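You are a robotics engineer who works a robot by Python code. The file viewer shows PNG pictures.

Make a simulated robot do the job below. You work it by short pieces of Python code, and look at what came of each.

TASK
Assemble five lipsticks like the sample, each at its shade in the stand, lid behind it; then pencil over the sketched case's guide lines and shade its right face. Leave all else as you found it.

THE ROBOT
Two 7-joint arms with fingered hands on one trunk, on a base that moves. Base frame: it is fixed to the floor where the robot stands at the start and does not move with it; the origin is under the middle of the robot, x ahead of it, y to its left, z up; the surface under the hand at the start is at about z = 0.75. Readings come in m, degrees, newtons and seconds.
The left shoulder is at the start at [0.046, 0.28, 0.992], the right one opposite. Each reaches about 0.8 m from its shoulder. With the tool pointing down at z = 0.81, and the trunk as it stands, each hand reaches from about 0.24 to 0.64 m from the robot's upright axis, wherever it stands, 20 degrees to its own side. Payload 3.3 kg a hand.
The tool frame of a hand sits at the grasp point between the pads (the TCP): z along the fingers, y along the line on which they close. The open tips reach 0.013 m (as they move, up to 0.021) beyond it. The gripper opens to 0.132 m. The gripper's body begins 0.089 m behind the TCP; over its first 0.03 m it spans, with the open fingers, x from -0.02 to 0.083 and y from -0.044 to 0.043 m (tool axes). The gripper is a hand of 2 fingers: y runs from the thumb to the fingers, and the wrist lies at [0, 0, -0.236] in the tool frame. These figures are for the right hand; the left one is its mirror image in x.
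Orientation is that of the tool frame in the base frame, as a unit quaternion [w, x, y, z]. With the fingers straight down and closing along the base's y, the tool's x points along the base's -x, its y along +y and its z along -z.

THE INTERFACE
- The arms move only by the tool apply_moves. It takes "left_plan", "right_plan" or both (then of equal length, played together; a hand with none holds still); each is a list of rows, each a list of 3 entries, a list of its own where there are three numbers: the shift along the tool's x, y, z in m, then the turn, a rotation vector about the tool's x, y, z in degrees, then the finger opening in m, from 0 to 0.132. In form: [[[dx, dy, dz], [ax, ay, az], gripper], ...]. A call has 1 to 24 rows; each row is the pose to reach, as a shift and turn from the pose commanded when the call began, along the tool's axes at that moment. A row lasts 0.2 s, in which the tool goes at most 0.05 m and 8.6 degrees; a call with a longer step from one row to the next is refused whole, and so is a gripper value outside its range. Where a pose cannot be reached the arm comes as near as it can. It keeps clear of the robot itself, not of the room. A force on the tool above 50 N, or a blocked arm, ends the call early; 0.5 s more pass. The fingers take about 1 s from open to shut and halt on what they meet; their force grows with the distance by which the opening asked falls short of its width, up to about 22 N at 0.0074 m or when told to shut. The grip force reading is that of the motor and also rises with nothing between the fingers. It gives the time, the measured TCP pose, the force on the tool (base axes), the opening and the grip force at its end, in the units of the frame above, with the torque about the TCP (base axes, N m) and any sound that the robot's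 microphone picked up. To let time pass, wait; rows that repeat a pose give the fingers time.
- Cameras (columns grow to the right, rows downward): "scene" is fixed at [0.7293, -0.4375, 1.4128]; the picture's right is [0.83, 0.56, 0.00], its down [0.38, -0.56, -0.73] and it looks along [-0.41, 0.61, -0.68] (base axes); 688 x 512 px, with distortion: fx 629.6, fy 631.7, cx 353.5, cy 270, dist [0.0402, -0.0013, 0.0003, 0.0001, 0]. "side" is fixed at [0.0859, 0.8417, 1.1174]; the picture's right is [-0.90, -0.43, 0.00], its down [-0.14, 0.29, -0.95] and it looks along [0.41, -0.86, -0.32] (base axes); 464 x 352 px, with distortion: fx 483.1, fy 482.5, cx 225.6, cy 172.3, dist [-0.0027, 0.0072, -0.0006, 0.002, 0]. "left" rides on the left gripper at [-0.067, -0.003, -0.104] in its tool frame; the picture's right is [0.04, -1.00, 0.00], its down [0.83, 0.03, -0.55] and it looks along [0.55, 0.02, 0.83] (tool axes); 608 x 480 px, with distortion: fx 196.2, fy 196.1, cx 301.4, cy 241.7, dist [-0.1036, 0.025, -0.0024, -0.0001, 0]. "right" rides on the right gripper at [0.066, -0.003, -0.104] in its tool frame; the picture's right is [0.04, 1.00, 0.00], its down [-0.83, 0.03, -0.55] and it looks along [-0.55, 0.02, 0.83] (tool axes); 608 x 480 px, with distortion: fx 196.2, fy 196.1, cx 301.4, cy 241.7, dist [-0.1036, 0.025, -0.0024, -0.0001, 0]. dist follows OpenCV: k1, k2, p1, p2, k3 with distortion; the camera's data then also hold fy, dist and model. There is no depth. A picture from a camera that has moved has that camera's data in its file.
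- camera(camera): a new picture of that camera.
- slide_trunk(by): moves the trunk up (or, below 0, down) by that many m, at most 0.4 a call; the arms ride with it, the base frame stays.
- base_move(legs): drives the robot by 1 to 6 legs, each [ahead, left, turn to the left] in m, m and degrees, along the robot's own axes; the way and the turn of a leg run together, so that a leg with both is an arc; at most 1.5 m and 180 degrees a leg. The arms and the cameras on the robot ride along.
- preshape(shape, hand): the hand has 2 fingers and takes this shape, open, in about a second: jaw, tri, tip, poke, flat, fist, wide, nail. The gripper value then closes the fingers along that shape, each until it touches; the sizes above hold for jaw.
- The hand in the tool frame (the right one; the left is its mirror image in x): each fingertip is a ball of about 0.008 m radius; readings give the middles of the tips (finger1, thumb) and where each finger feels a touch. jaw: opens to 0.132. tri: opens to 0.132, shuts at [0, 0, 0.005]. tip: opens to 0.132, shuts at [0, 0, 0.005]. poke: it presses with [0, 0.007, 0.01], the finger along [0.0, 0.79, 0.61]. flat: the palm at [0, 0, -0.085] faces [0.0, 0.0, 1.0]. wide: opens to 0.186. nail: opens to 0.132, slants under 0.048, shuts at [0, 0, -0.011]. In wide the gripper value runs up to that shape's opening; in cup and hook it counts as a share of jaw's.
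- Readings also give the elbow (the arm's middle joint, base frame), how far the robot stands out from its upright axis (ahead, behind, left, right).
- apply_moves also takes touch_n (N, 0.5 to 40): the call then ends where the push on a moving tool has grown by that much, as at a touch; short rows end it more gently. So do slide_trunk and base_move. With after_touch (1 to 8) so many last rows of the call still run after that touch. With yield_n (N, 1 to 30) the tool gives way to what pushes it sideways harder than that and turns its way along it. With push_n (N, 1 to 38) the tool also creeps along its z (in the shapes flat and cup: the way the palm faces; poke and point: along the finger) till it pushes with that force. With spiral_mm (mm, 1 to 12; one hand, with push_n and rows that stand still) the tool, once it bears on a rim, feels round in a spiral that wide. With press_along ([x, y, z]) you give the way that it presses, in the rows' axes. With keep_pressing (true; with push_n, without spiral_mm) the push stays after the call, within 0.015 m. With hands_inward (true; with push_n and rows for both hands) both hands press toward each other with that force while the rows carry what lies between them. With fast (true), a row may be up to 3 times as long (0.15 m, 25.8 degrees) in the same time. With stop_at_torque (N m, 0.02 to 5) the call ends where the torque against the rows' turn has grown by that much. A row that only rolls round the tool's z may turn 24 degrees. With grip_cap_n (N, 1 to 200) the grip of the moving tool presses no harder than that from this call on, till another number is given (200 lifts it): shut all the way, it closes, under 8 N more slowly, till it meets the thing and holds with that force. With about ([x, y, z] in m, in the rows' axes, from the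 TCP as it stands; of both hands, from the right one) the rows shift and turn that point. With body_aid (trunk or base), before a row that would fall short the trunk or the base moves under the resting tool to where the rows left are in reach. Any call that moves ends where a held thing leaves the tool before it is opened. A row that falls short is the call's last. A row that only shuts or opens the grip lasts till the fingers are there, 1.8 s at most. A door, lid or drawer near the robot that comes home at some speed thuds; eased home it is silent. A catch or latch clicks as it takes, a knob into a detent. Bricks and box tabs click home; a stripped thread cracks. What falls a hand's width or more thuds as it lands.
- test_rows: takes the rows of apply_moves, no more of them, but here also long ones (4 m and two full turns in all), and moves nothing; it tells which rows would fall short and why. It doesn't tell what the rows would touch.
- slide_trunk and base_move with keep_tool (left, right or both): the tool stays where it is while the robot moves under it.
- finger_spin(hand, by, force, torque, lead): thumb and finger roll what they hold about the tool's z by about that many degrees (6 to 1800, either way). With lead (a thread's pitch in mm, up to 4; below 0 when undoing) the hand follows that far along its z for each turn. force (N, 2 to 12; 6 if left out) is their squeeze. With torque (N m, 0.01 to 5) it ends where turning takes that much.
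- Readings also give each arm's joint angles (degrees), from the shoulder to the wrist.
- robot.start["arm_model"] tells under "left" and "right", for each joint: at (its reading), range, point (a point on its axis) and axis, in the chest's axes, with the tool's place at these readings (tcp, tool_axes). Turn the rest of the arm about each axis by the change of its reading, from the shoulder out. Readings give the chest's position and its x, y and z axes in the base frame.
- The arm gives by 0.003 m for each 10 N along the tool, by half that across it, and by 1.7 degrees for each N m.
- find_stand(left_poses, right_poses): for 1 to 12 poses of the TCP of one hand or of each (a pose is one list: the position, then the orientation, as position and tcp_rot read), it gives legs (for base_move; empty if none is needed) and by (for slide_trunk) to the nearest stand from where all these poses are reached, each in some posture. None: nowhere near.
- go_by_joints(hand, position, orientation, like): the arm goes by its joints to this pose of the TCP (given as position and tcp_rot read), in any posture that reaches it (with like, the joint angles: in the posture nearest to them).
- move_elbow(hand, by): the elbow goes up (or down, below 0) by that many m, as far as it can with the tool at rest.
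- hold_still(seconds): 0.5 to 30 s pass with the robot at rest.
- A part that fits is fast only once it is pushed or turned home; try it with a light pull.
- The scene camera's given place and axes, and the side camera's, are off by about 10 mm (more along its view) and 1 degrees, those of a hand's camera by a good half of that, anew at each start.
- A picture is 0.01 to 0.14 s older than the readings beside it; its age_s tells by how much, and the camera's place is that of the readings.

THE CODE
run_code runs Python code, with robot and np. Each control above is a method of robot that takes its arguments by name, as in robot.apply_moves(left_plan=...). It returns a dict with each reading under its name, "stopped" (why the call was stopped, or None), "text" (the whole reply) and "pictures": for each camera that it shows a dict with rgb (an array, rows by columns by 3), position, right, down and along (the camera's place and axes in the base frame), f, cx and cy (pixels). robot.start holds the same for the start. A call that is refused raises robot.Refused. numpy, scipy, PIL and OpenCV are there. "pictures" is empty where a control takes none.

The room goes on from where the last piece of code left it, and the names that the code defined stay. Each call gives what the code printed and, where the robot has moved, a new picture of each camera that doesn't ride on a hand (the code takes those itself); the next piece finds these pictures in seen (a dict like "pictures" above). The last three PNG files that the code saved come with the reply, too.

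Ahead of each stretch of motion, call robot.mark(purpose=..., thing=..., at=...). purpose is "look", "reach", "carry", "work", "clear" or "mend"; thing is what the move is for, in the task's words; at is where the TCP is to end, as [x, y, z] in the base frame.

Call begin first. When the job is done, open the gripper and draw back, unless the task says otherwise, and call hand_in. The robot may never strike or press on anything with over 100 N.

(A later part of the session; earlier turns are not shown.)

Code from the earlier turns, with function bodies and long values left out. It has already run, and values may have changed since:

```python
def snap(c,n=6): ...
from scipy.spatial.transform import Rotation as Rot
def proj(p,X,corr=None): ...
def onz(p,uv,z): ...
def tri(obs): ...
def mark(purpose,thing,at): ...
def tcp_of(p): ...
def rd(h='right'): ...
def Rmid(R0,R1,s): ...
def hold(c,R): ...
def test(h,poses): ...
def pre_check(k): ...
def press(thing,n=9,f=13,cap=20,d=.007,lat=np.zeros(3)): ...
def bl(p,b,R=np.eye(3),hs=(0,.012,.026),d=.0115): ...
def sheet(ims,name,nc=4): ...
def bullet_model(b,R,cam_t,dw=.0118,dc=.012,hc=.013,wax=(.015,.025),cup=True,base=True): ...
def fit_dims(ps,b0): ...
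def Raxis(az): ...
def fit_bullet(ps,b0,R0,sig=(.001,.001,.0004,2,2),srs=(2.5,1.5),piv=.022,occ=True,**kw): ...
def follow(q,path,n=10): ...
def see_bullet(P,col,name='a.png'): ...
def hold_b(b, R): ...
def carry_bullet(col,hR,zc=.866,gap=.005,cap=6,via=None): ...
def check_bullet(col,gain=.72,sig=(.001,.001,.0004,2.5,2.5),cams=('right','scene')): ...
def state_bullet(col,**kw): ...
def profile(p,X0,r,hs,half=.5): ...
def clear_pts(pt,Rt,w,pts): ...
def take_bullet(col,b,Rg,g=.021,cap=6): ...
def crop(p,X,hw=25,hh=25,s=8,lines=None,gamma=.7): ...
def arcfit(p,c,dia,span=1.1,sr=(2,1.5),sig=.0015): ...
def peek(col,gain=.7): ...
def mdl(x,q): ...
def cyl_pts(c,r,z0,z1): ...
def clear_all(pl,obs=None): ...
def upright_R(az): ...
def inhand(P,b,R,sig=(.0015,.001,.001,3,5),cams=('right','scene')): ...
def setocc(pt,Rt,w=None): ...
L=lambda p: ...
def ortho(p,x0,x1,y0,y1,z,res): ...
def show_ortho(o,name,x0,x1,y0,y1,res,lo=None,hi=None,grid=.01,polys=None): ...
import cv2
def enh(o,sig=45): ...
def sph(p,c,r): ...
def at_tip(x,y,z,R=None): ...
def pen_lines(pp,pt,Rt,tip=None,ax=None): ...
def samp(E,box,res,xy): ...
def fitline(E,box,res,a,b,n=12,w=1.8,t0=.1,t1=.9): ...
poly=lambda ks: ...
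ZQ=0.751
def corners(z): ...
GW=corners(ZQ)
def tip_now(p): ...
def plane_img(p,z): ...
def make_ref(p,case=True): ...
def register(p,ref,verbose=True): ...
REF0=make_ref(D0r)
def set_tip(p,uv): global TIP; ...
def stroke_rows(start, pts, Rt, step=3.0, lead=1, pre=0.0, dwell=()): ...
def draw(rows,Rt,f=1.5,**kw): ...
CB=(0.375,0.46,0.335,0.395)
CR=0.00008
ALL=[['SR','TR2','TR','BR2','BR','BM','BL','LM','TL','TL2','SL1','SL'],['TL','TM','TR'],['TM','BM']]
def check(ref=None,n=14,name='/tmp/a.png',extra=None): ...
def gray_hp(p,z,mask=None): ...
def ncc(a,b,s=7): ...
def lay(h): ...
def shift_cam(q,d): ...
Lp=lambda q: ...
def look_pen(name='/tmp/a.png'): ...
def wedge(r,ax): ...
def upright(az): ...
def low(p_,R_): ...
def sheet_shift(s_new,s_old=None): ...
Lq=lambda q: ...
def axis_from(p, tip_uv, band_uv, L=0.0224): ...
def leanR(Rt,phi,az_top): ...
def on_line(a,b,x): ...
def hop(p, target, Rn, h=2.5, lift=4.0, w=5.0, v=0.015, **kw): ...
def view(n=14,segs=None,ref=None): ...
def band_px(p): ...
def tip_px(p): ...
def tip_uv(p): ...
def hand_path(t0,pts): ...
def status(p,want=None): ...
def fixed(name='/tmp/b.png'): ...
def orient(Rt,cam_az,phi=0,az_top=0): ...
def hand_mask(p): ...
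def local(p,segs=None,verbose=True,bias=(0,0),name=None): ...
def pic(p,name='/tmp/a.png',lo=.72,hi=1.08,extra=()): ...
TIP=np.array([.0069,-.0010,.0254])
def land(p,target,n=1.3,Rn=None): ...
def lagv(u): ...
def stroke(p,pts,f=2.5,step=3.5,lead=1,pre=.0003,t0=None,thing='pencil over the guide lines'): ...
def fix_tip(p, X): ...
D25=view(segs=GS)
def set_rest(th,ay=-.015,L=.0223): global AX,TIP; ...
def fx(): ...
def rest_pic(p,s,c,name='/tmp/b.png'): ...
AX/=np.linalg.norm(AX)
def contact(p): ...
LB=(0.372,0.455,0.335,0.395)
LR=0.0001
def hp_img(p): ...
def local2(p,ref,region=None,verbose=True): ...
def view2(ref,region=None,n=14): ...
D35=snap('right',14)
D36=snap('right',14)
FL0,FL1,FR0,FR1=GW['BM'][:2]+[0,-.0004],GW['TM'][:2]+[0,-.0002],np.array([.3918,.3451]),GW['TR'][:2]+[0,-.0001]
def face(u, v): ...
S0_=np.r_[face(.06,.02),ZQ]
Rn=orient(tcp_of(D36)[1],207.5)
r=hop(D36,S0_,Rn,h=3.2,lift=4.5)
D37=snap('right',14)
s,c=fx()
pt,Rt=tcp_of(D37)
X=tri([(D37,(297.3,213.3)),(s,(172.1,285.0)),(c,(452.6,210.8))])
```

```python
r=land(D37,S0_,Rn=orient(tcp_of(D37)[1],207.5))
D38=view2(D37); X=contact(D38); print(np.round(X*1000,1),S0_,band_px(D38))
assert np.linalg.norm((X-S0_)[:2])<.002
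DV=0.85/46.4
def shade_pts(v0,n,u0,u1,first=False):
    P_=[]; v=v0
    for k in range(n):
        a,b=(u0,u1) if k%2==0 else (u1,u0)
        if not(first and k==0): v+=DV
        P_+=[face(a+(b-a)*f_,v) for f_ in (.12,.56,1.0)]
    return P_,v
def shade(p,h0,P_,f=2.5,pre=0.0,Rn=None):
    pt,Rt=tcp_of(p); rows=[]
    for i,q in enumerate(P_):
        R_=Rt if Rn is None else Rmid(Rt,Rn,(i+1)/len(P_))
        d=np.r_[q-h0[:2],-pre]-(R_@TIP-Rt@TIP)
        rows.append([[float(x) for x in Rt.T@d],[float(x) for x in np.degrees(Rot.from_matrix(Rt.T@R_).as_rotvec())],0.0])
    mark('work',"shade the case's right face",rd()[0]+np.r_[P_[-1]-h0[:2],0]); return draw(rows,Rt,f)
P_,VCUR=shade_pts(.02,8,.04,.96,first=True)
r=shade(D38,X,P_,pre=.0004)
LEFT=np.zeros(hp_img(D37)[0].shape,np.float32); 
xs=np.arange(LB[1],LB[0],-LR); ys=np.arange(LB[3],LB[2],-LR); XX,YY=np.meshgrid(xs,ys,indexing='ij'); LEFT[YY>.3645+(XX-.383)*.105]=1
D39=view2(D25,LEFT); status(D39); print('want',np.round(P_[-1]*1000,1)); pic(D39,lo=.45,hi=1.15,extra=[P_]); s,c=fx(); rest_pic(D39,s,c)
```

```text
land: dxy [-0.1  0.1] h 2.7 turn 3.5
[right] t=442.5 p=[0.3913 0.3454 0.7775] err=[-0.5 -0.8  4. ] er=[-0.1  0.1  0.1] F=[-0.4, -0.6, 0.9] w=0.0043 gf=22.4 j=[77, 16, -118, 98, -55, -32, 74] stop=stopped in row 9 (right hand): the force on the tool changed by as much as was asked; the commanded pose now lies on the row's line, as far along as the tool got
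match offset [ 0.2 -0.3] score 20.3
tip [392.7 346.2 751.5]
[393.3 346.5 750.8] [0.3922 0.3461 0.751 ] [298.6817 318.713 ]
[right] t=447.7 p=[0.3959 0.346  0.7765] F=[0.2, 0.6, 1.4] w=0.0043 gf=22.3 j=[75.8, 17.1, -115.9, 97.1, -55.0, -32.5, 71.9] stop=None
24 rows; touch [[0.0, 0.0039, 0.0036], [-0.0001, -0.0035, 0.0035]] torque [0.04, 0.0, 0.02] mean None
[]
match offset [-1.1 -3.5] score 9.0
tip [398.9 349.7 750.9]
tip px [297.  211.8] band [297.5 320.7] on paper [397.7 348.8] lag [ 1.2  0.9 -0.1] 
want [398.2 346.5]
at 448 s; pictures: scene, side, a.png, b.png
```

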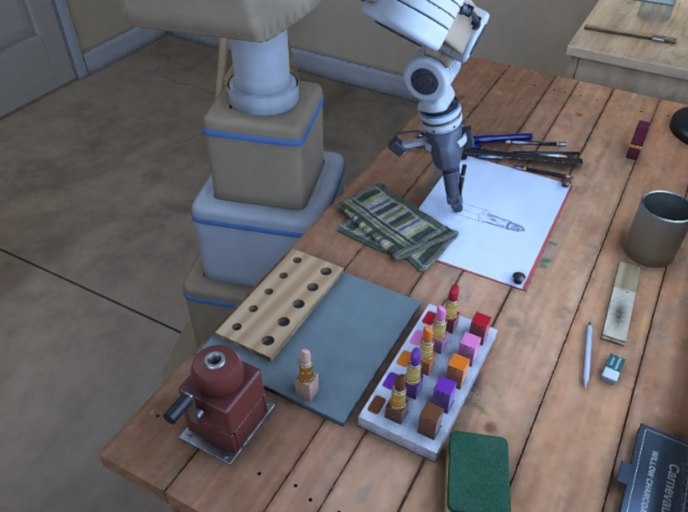

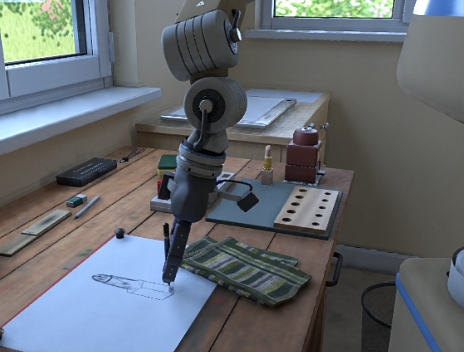

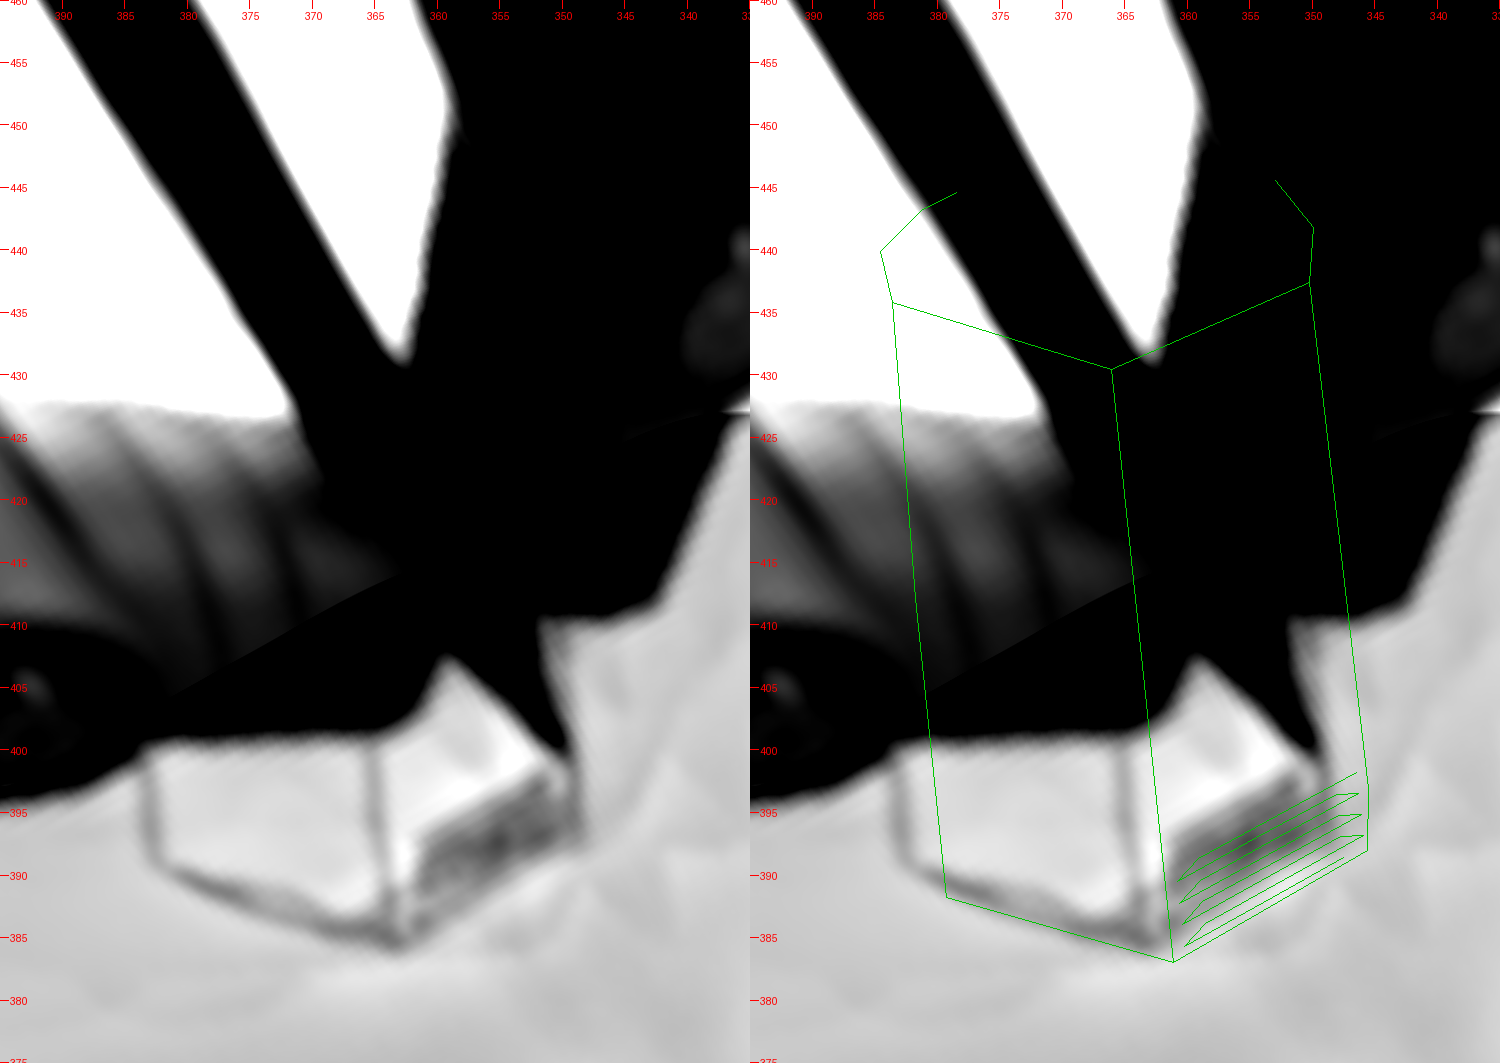

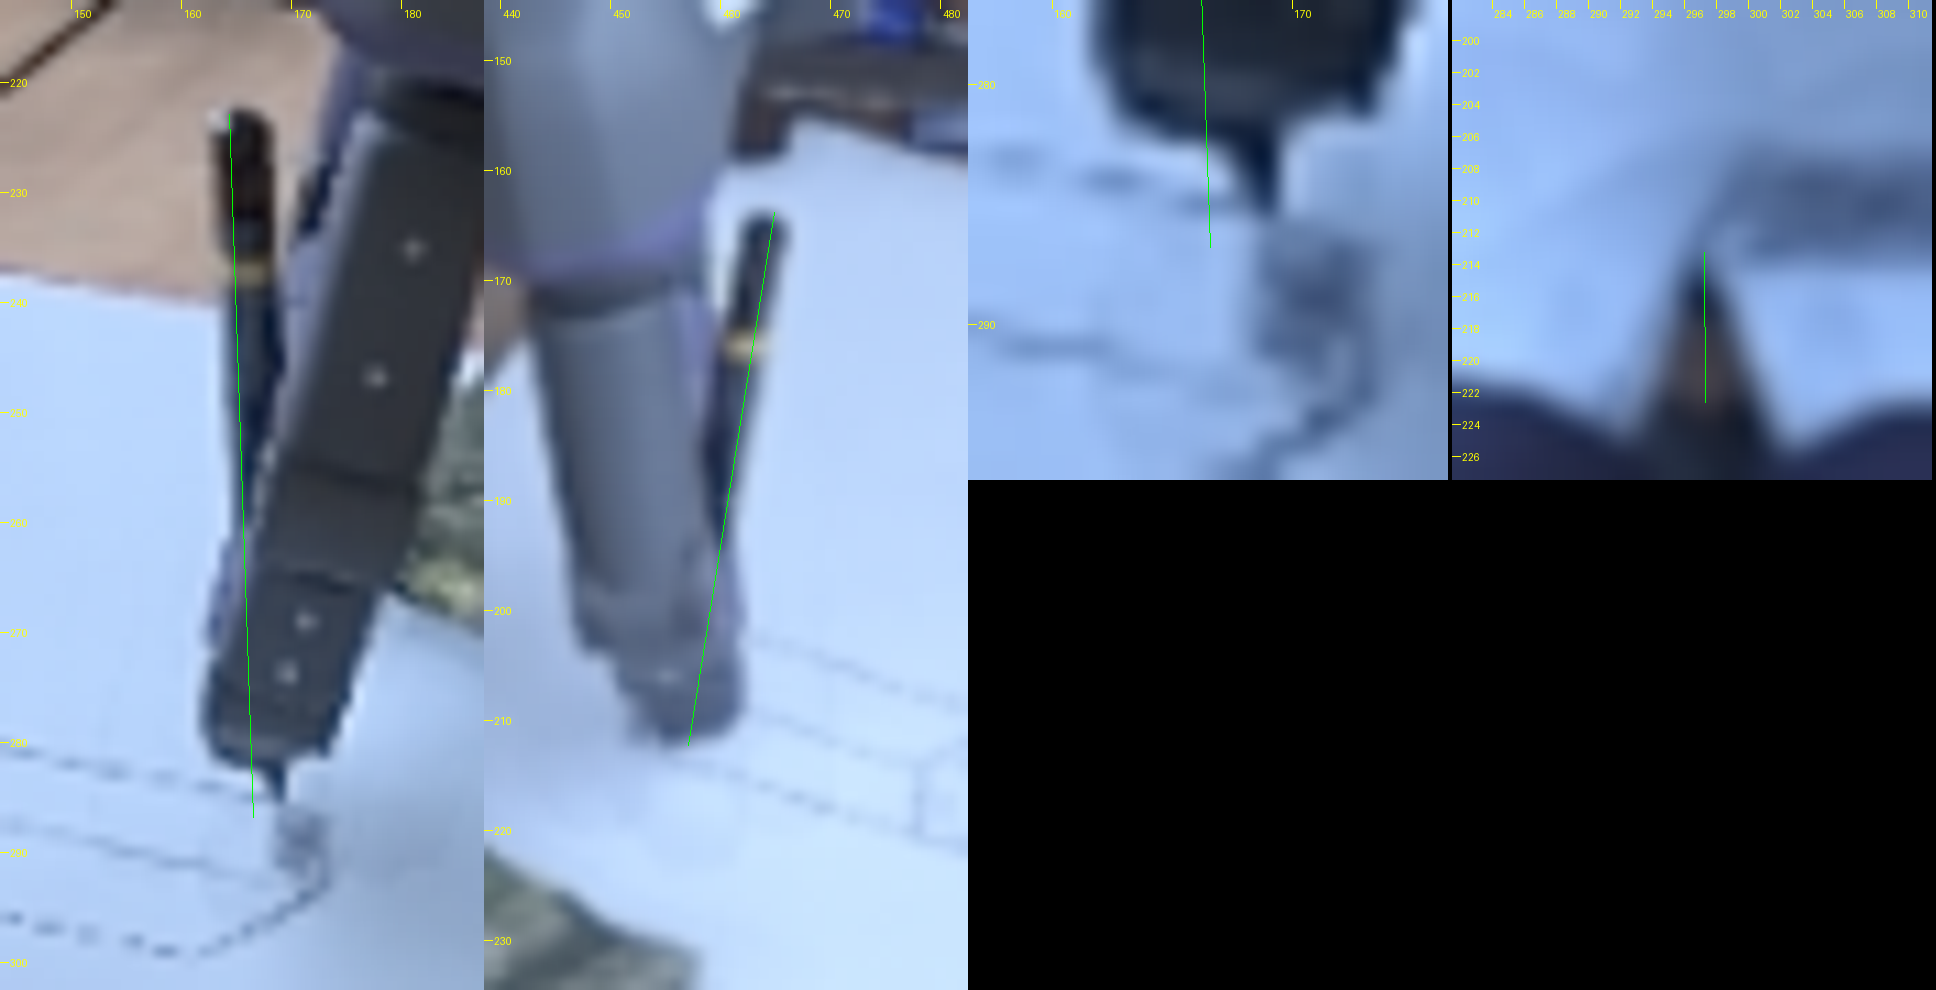

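```python
def local2(p,ref,region=None,verbose=True,rng=25,bias=(.6,-.2)):
    a,ma=hp_img(ref); b,mb=hp_img(p)
    if region is not None: a=a*region
    b=np.minimum(b,0.0); a=np.minimum(a,0.0)
    S=cv2.matchTemplate(b,a[rng:-rng,rng:-rng],cv2.TM_CCORR); g=-(np.arange(2*rng+1)-rng)*LR*1000
    S=S/S.max()-.03*((g[:,None]-bias[0])**2+(g[None,:]-bias[1])**2); i,j=np.unravel_index(S.argmax(),S.shape); d=np.array([g[i],g[j],0])/1000
    p['dc']=p['dc']-np.r_[p['_R'].T@d,0,0,0]
    if verbose: print('match offset',np.round(d[:2]*1000,1),'score',round(float(S.max()),2))
    return d
LEFT=((YY>.3598+(XX-.383)*.105)&~((XX<.386)&(YY<.364))).astype(np.float32)
register(D39,REF0,False); local2(D39,D37,LEFT); status(D39); print(np.round(tip_now(D39)*1000,1),'side',np.round(onz(s,(169.0,285.6),ZQ)*1000,1))
def pic2(p,name='/tmp/a.png',lo=.35,hi=1.1,extra=()):
    o=ortho(p,*CB,ZQ,CR).mean(-1); xs=np.arange(CB[1],CB[0],-CR); ys=np.arange(CB[3],CB[2],-CR); X_,Y_=np.meshgrid(xs,ys,indexing='ij')
    bg=np.percentile(o[(X_<tip_now(p)[0])&(Y_<.343)],60); e=o/bg
    sheet([show_ortho(e,None,*CB,CR,lo,hi,grid=.005),show_ortho(e,None,*CB,CR,lo,hi,grid=.005,polys=[[GW[k] for k in ks] for ks in ALL]+list(extra))],name)
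pic2(D39,extra=[P_])
```

```text
match offset [ 0.  -0.1] score 0.99
tip px [297.  211.8] band [297.5 320.7] on paper [396.6 345.4] lag [ 1.2  0.9 -0.1] 
[397.8 346.3 750.9] side [397.5 345.7 751. ]
at 448 s; pictures: a.png
```

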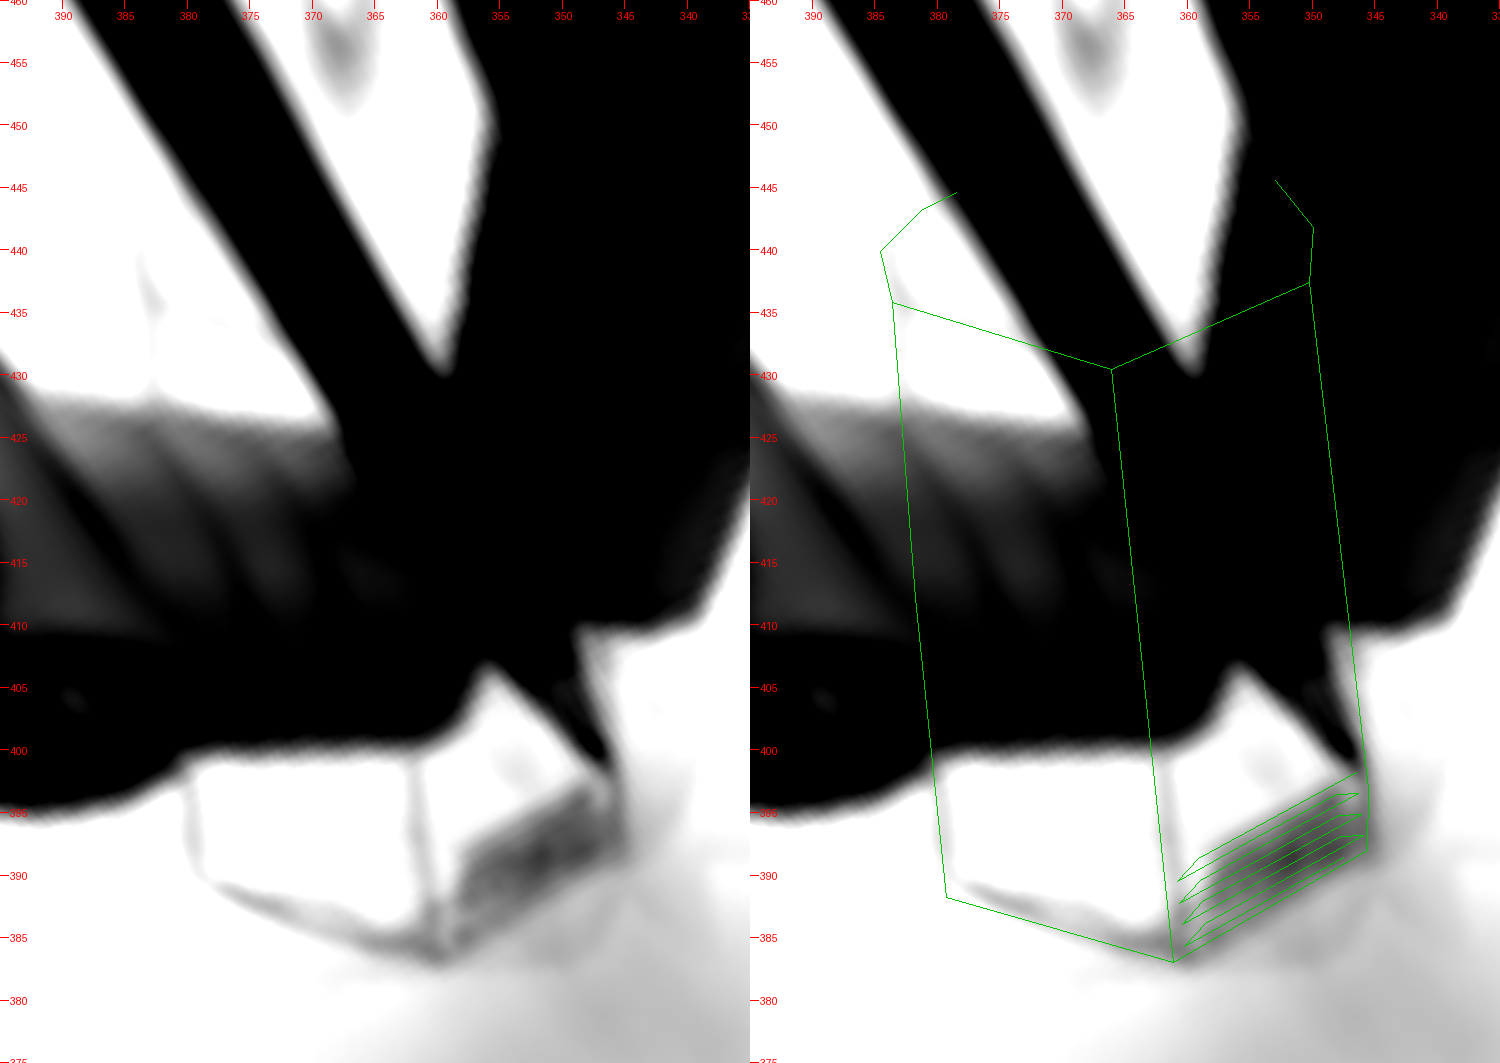

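View /tmp/a.png

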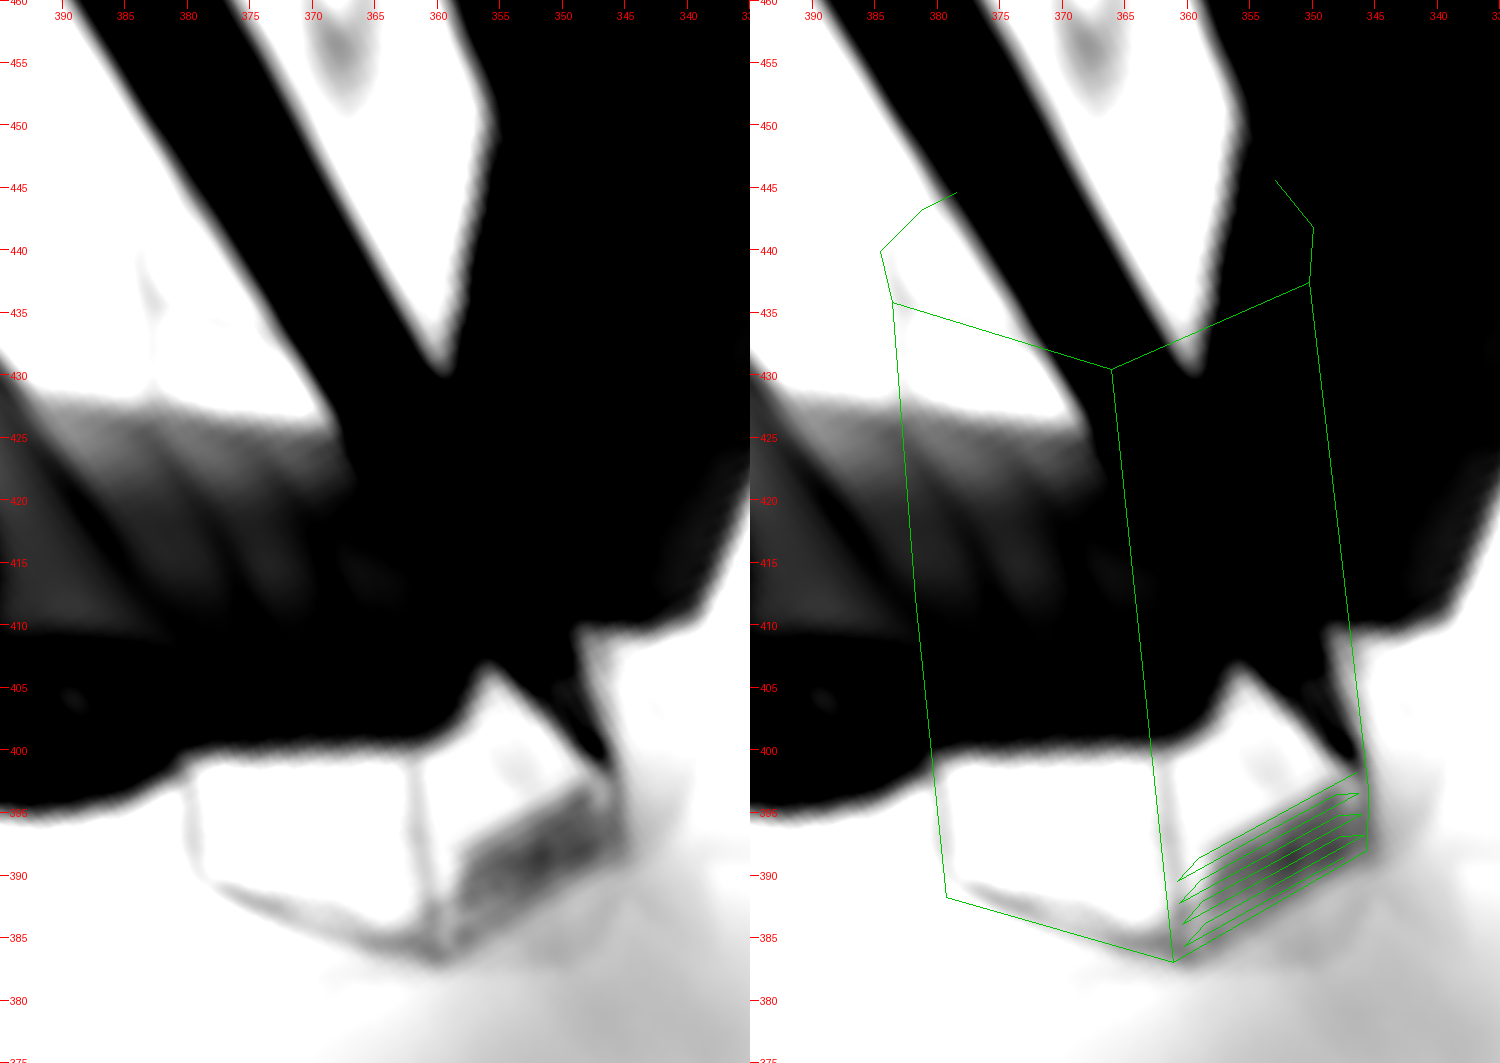

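```python
def yellow(q,X,r=7):
    u,v=proj(q,X)[0].round().astype(int); f=q['f32'][v-r:v+r+1,u-r:u+r+1]; y=np.clip((f[...,0]+f[...,1])/2-f[...,2],0,None)*(f[...,1]>f[...,0]*.82); y=y*(y>y.max()*.35)
    yy,xx=np.mgrid[v-r:v+r+1,u-r:u+r+1]; return np.array([(y*xx).sum(),(y*yy).sum()])/y.sum()
def pen_state(p,s,c,setit=True):
    global AX,TIP
    pt,Rt=tcp_of(p); pc=np.array([.0004,-.0007,.0044]); Xb=pt+Rt@(TIP-AX*.0755)
    us,uc=yellow(s,Xb),yellow(c,Xb); B=tri([(s,us),(c,uc)])
    # the cameras see the band's near side: about 2.5 mm toward each
    B=tri([(s,us),(c,uc),(p,band_px(p))]); d=pt+Rt@pc-B; n=np.linalg.norm(d); a=Rt.T@d/n; w=d/n
    print('band',np.round(us,1),np.round(uc,1),'L',round((.0755-n)*1000,1),'theta',round(np.degrees(np.arctan2(a[0],a[2])),1),'ay',round(a[1],3),'lean',np.round(np.degrees(-w[:2]),1))
    if setit: AX=a; TIP=pc+a*(.0755-n)
    return a
fix_tip(D39,tip_now(D39)+[0,.0004,0])
pen_state(D39,s,c,False); print(AX,TIP)
```

```text
band [161.8 233.8] [462.  175.6] L 19.4 theta 18.8 ay -0.012 lean [3.1 0.9]
[ 0.2705 -0.025   0.9624] [ 0.0066 -0.0009  0.0247]
at 448 s; pictures: none, as the robot has not moved
```

```python
def pen_state(p,s,c,setit=True):
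    global AX,TIP
    pt,Rt=tcp_of(p); pc=np.array([.0004,-.0007,.0044]); Xb=pt+Rt@(TIP-AX*.0755)
    uc=yellow(c,Xb,5); B=tri([(c,uc),(p,band_px(p))]); d=pt+Rt@pc-B; n=np.linalg.norm(d); a=Rt.T@d/n; w=d/n
    print('band',np.round(uc,1),'L',round((.0755-n)*1000,1),'theta',round(np.degrees(np.arctan2(a[0],a[2])),1),'ay',round(a[1],3),'lean',np.round(np.degrees(-w[:2]),1))
    if setit: AX=a; TIP=pc+a*(.0755-n)
    return a
pen_state(D39,s,c,False)
set_rest(18.0,ay=-.02,L=.0200); print(set_tip(D39,(297.2,213.0)), np.round(tip_now(D39)*1000,1))
def shade_pts(v0,n,u0,u1,uend=.05,dv=None):
    P_=[]; v=v0
    for k in range(n):
        a,b=(u0,u1) if k%2==0 else (u1,u0); v+=DV if dv is None else dv
        if k==0: a=uend
        if k==n-1: b=uend if k%2 else 1-uend
        P_+=[face(a+(b-a)*f_,v) for f_ in (.12,.56,1.0)]
    return P_,v
P_,V2=shade_pts(VCUR-.008,8,-.025,1.04)
r=shade(D39,np.array([.3974,.3460]),P_,Rn=orient(tcp_of(D39)[1],207))
D40=view2(D37,LEFT); status(D40); print('want',np.round(P_[-1]*1000,1)); pic2(D40,hi=1.25,extra=[P_]); s,c=fx(); pen_state(D40,s,c,False); rest_pic(D40,s,c); VCUR=V2
```

```text
band [462.  175.6] L 19.9 theta 16.0 ay -0.017 lean [ 0.5 -0.2]
[ 7.2369 -0.9746 23.72  ] [397.  346.1 751.7]
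[right] t=452.9 p=[0.4031 0.3458 0.7768] F=[-1.0, 0.0, 1.4] w=0.0043 gf=22.0 j=[74.1, 17.8, -114.2, 97.2, -55.6, -36.3, 71.7] stop=None
24 rows; touch [[0.0008, 0.0045, 0.0045], [0.0001, -0.0031, 0.0028]] torque [0.0, 0.02, 0.03] mean None
[]
match offset [ 0.  -0.3] score 0.99
tip [404.  346.5 751.4]
tip px [297.1 212.8] band [299.1 318.6] on paper [404.2 346.5] lag [-0.2 -0.   0.4] 
want [404.5 347.3]
band [464.5 176.7] L 20.7 theta 16.6 ay -0.035 lean [-1.6  0.2]
at 453 s; pictures: scene, side, a.png, b.png
```

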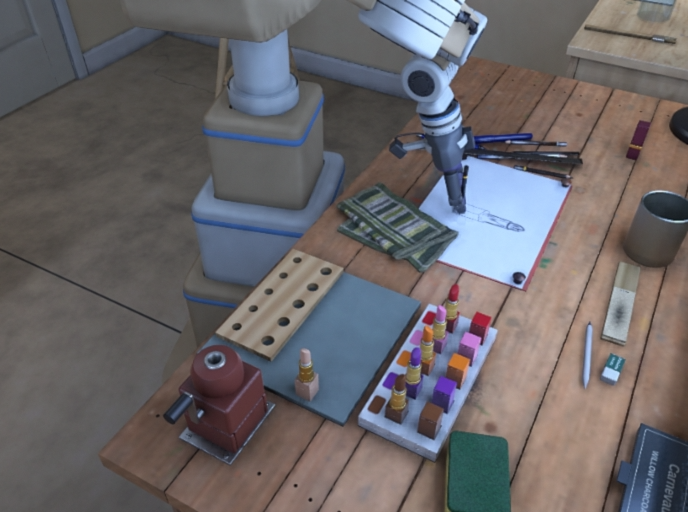

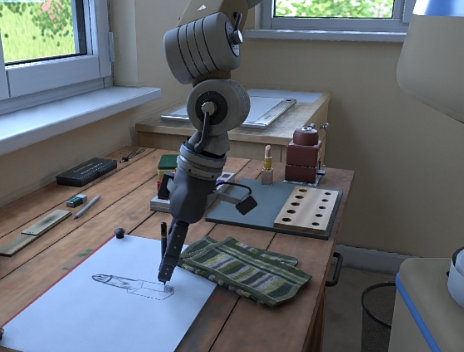

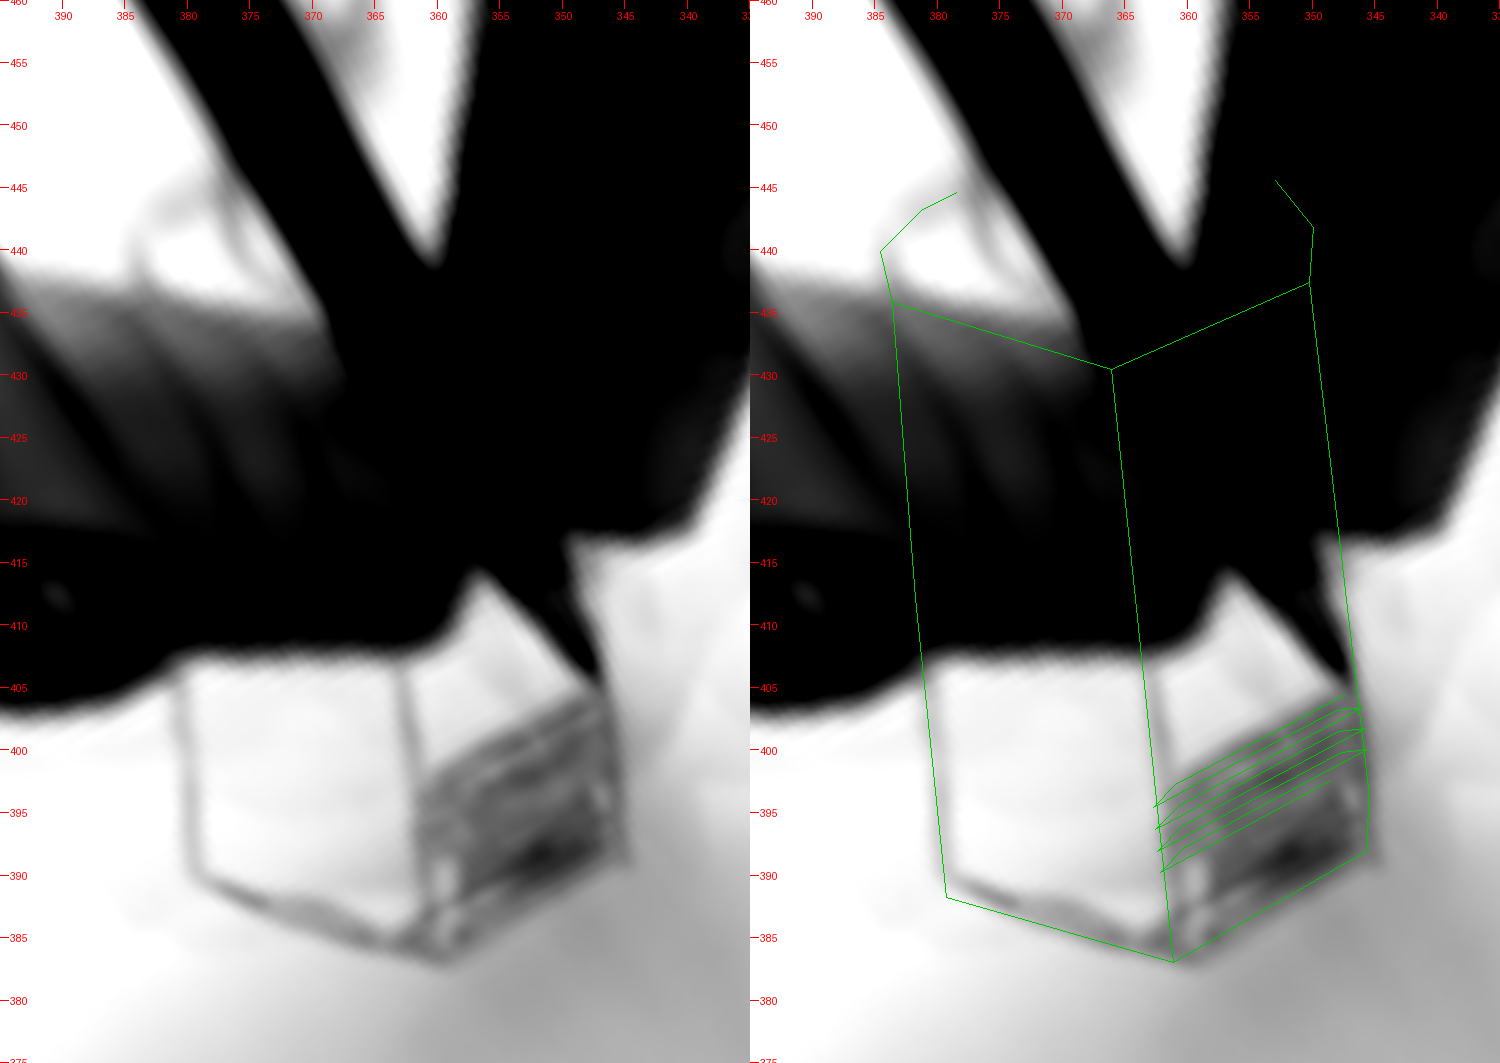

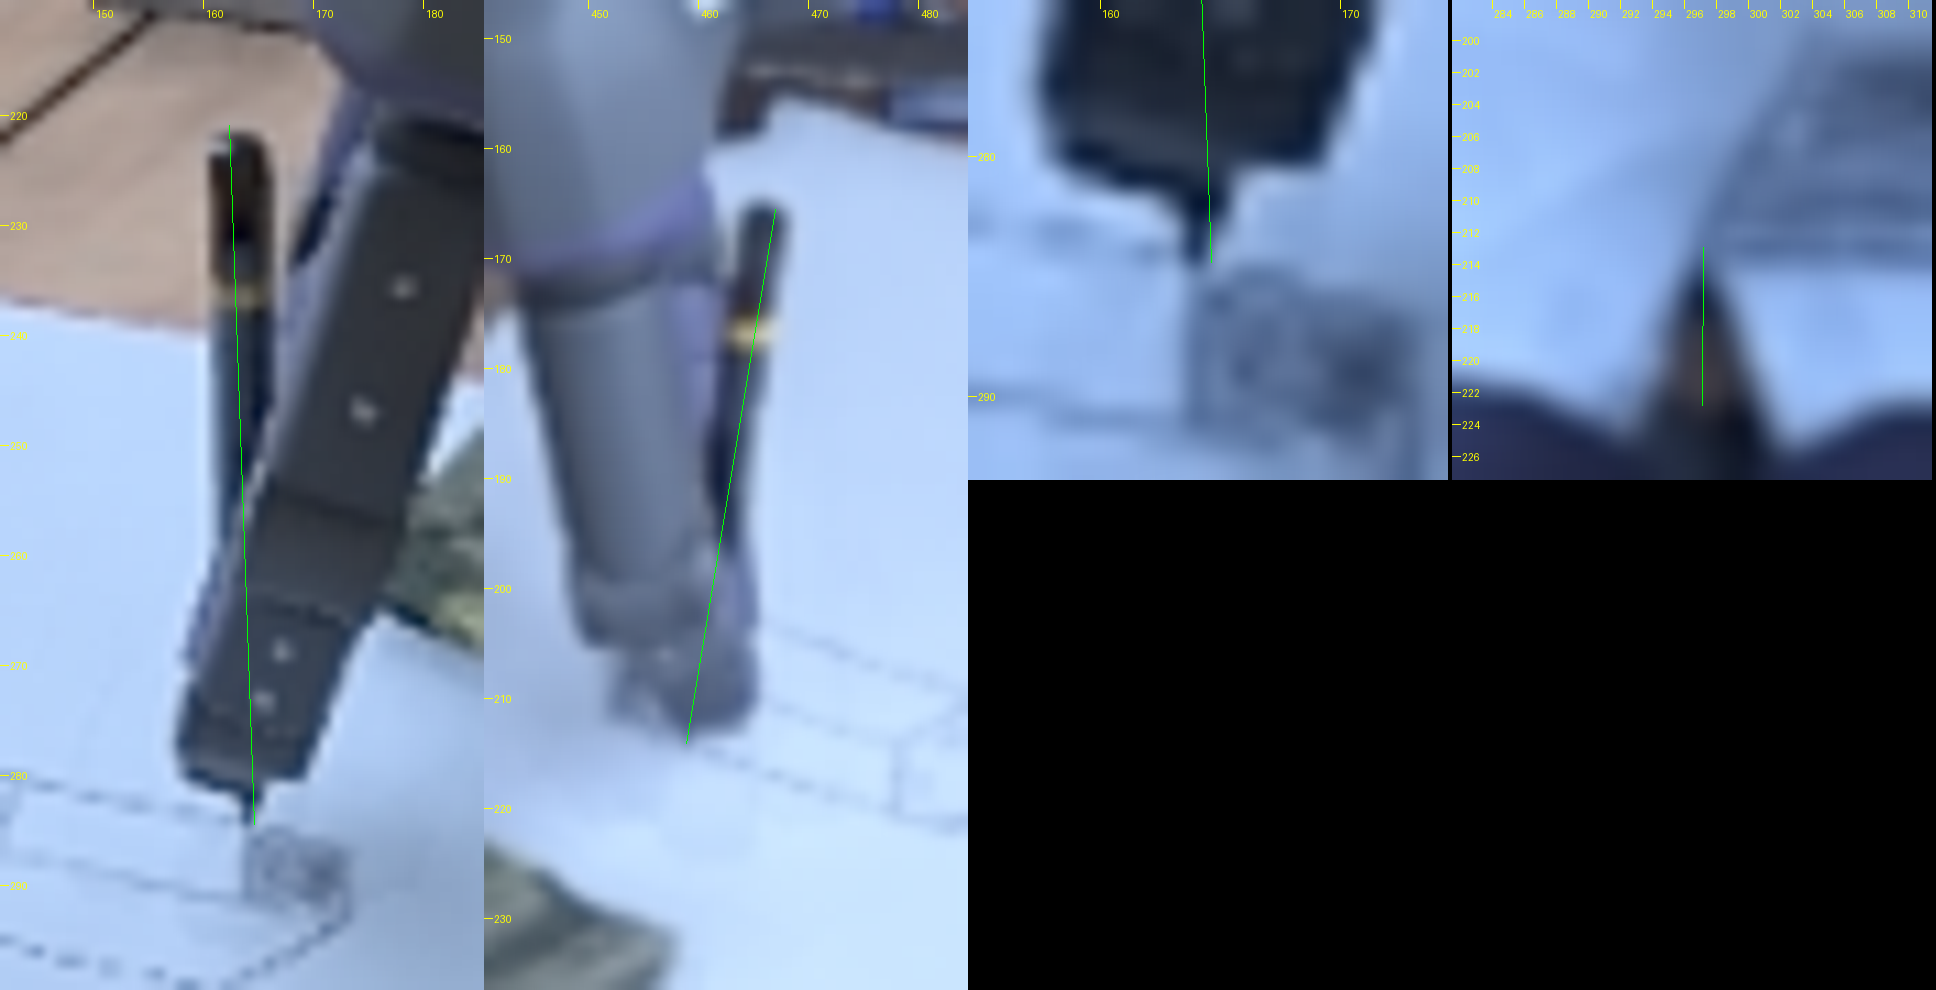

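```python
set_rest(16.8,ay=-.03,L=.0205); print(set_tip(D40,(297.2,213.2)))
DV=0.64/46.4
def v_of(X):
    from scipy.optimize import fsolve
    return fsolve(lambda z:face(z[0],z[1])-X[:2],[.05,.3])
def band_step(p,h0,n=8,Rn=None,u0=-.025,u1=1.04):
    global VCUR
    P_,V2=shade_pts(VCUR,n,u0,u1); r=shade(p,h0,P_,Rn=Rn); VCUR=V2
    q=view2(D37,LEFT); s,c=fx(); pen_state(q,s,c,False); X=contact(q); print('   point',np.round(X*1000,1),'want',np.round(P_[-1]*1000,1),'uv',np.round(v_of(X),3),'V',round(VCUR,3))
    return q,X,P_,s,c
X=contact(D40); X=X+[.0003,.0004,0]; print(np.round(X*1000,1),v_of(X),VCUR)
D41,X,P_,s,c=band_step(D40,X)
assert np.linalg.norm(X[:2]-P_[-1])<.0016
h0=(X[:2]+[.0002,.0004]+P_[-1])/2
D42,X,P_,s,c=band_step(D41,h0)
pic2(D42,hi=1.25,extra=[P_]); rest_pic(D42,s,c)
```

```text
[ 6.8328 -0.9677 24.2509]
[405.  347.3 750.8] [0.0432 0.2971] 0.2867844827586207
[right] t=458.1 p=[0.4071 0.3465 0.7761] F=[-0.5, 0.3, 3.2] w=0.0043 gf=22.0 j=[72.9, 18.5, -112.1, 96.1, -56.1, -36.4, 69.4] stop=None
24 rows; touch [[0.0006, 0.0039, 0.0042], [-0.0003, -0.003, 0.004]] torque [0.0, 0.03, 0.01] mean None
[]
match offset [-0.2  0.3] score 0.97
tip [408.5 347.9 750.9]
band [467.4 177.5] L 20.7 theta 17.0 ay -0.03 lean [-1.   0.3]
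   point [408.6 348.  750.8] want [409.5 347.9] uv [0.062 0.379] V 0.397
[right] t=463.3 p=[0.4121 0.3471 0.7758] F=[0.7, 0.3, 1.4] w=0.0043 gf=21.5 j=[72.0, 19.3, -110.1, 95.0, -56.6, -36.4, 67.3] stop=None
24 rows; touch [[-0.0003, 0.0041, 0.0042], [0.0003, -0.003, 0.0044]] torque [0.01, 0.03, 0.0] mean None
[]
match offset [-0.2 -0.2] score 0.98
tip [414.2 348.3 750.8]
band [470.7 178.9] L 20.9 theta 17.2 ay -0.026 lean [-0.8 -0. ]
   point [414.2 348.3 750.8] want [414.5 348.4] uv [0.045 0.499] V 0.507
at 463 s; pictures: scene, side, a.png, b.png
```

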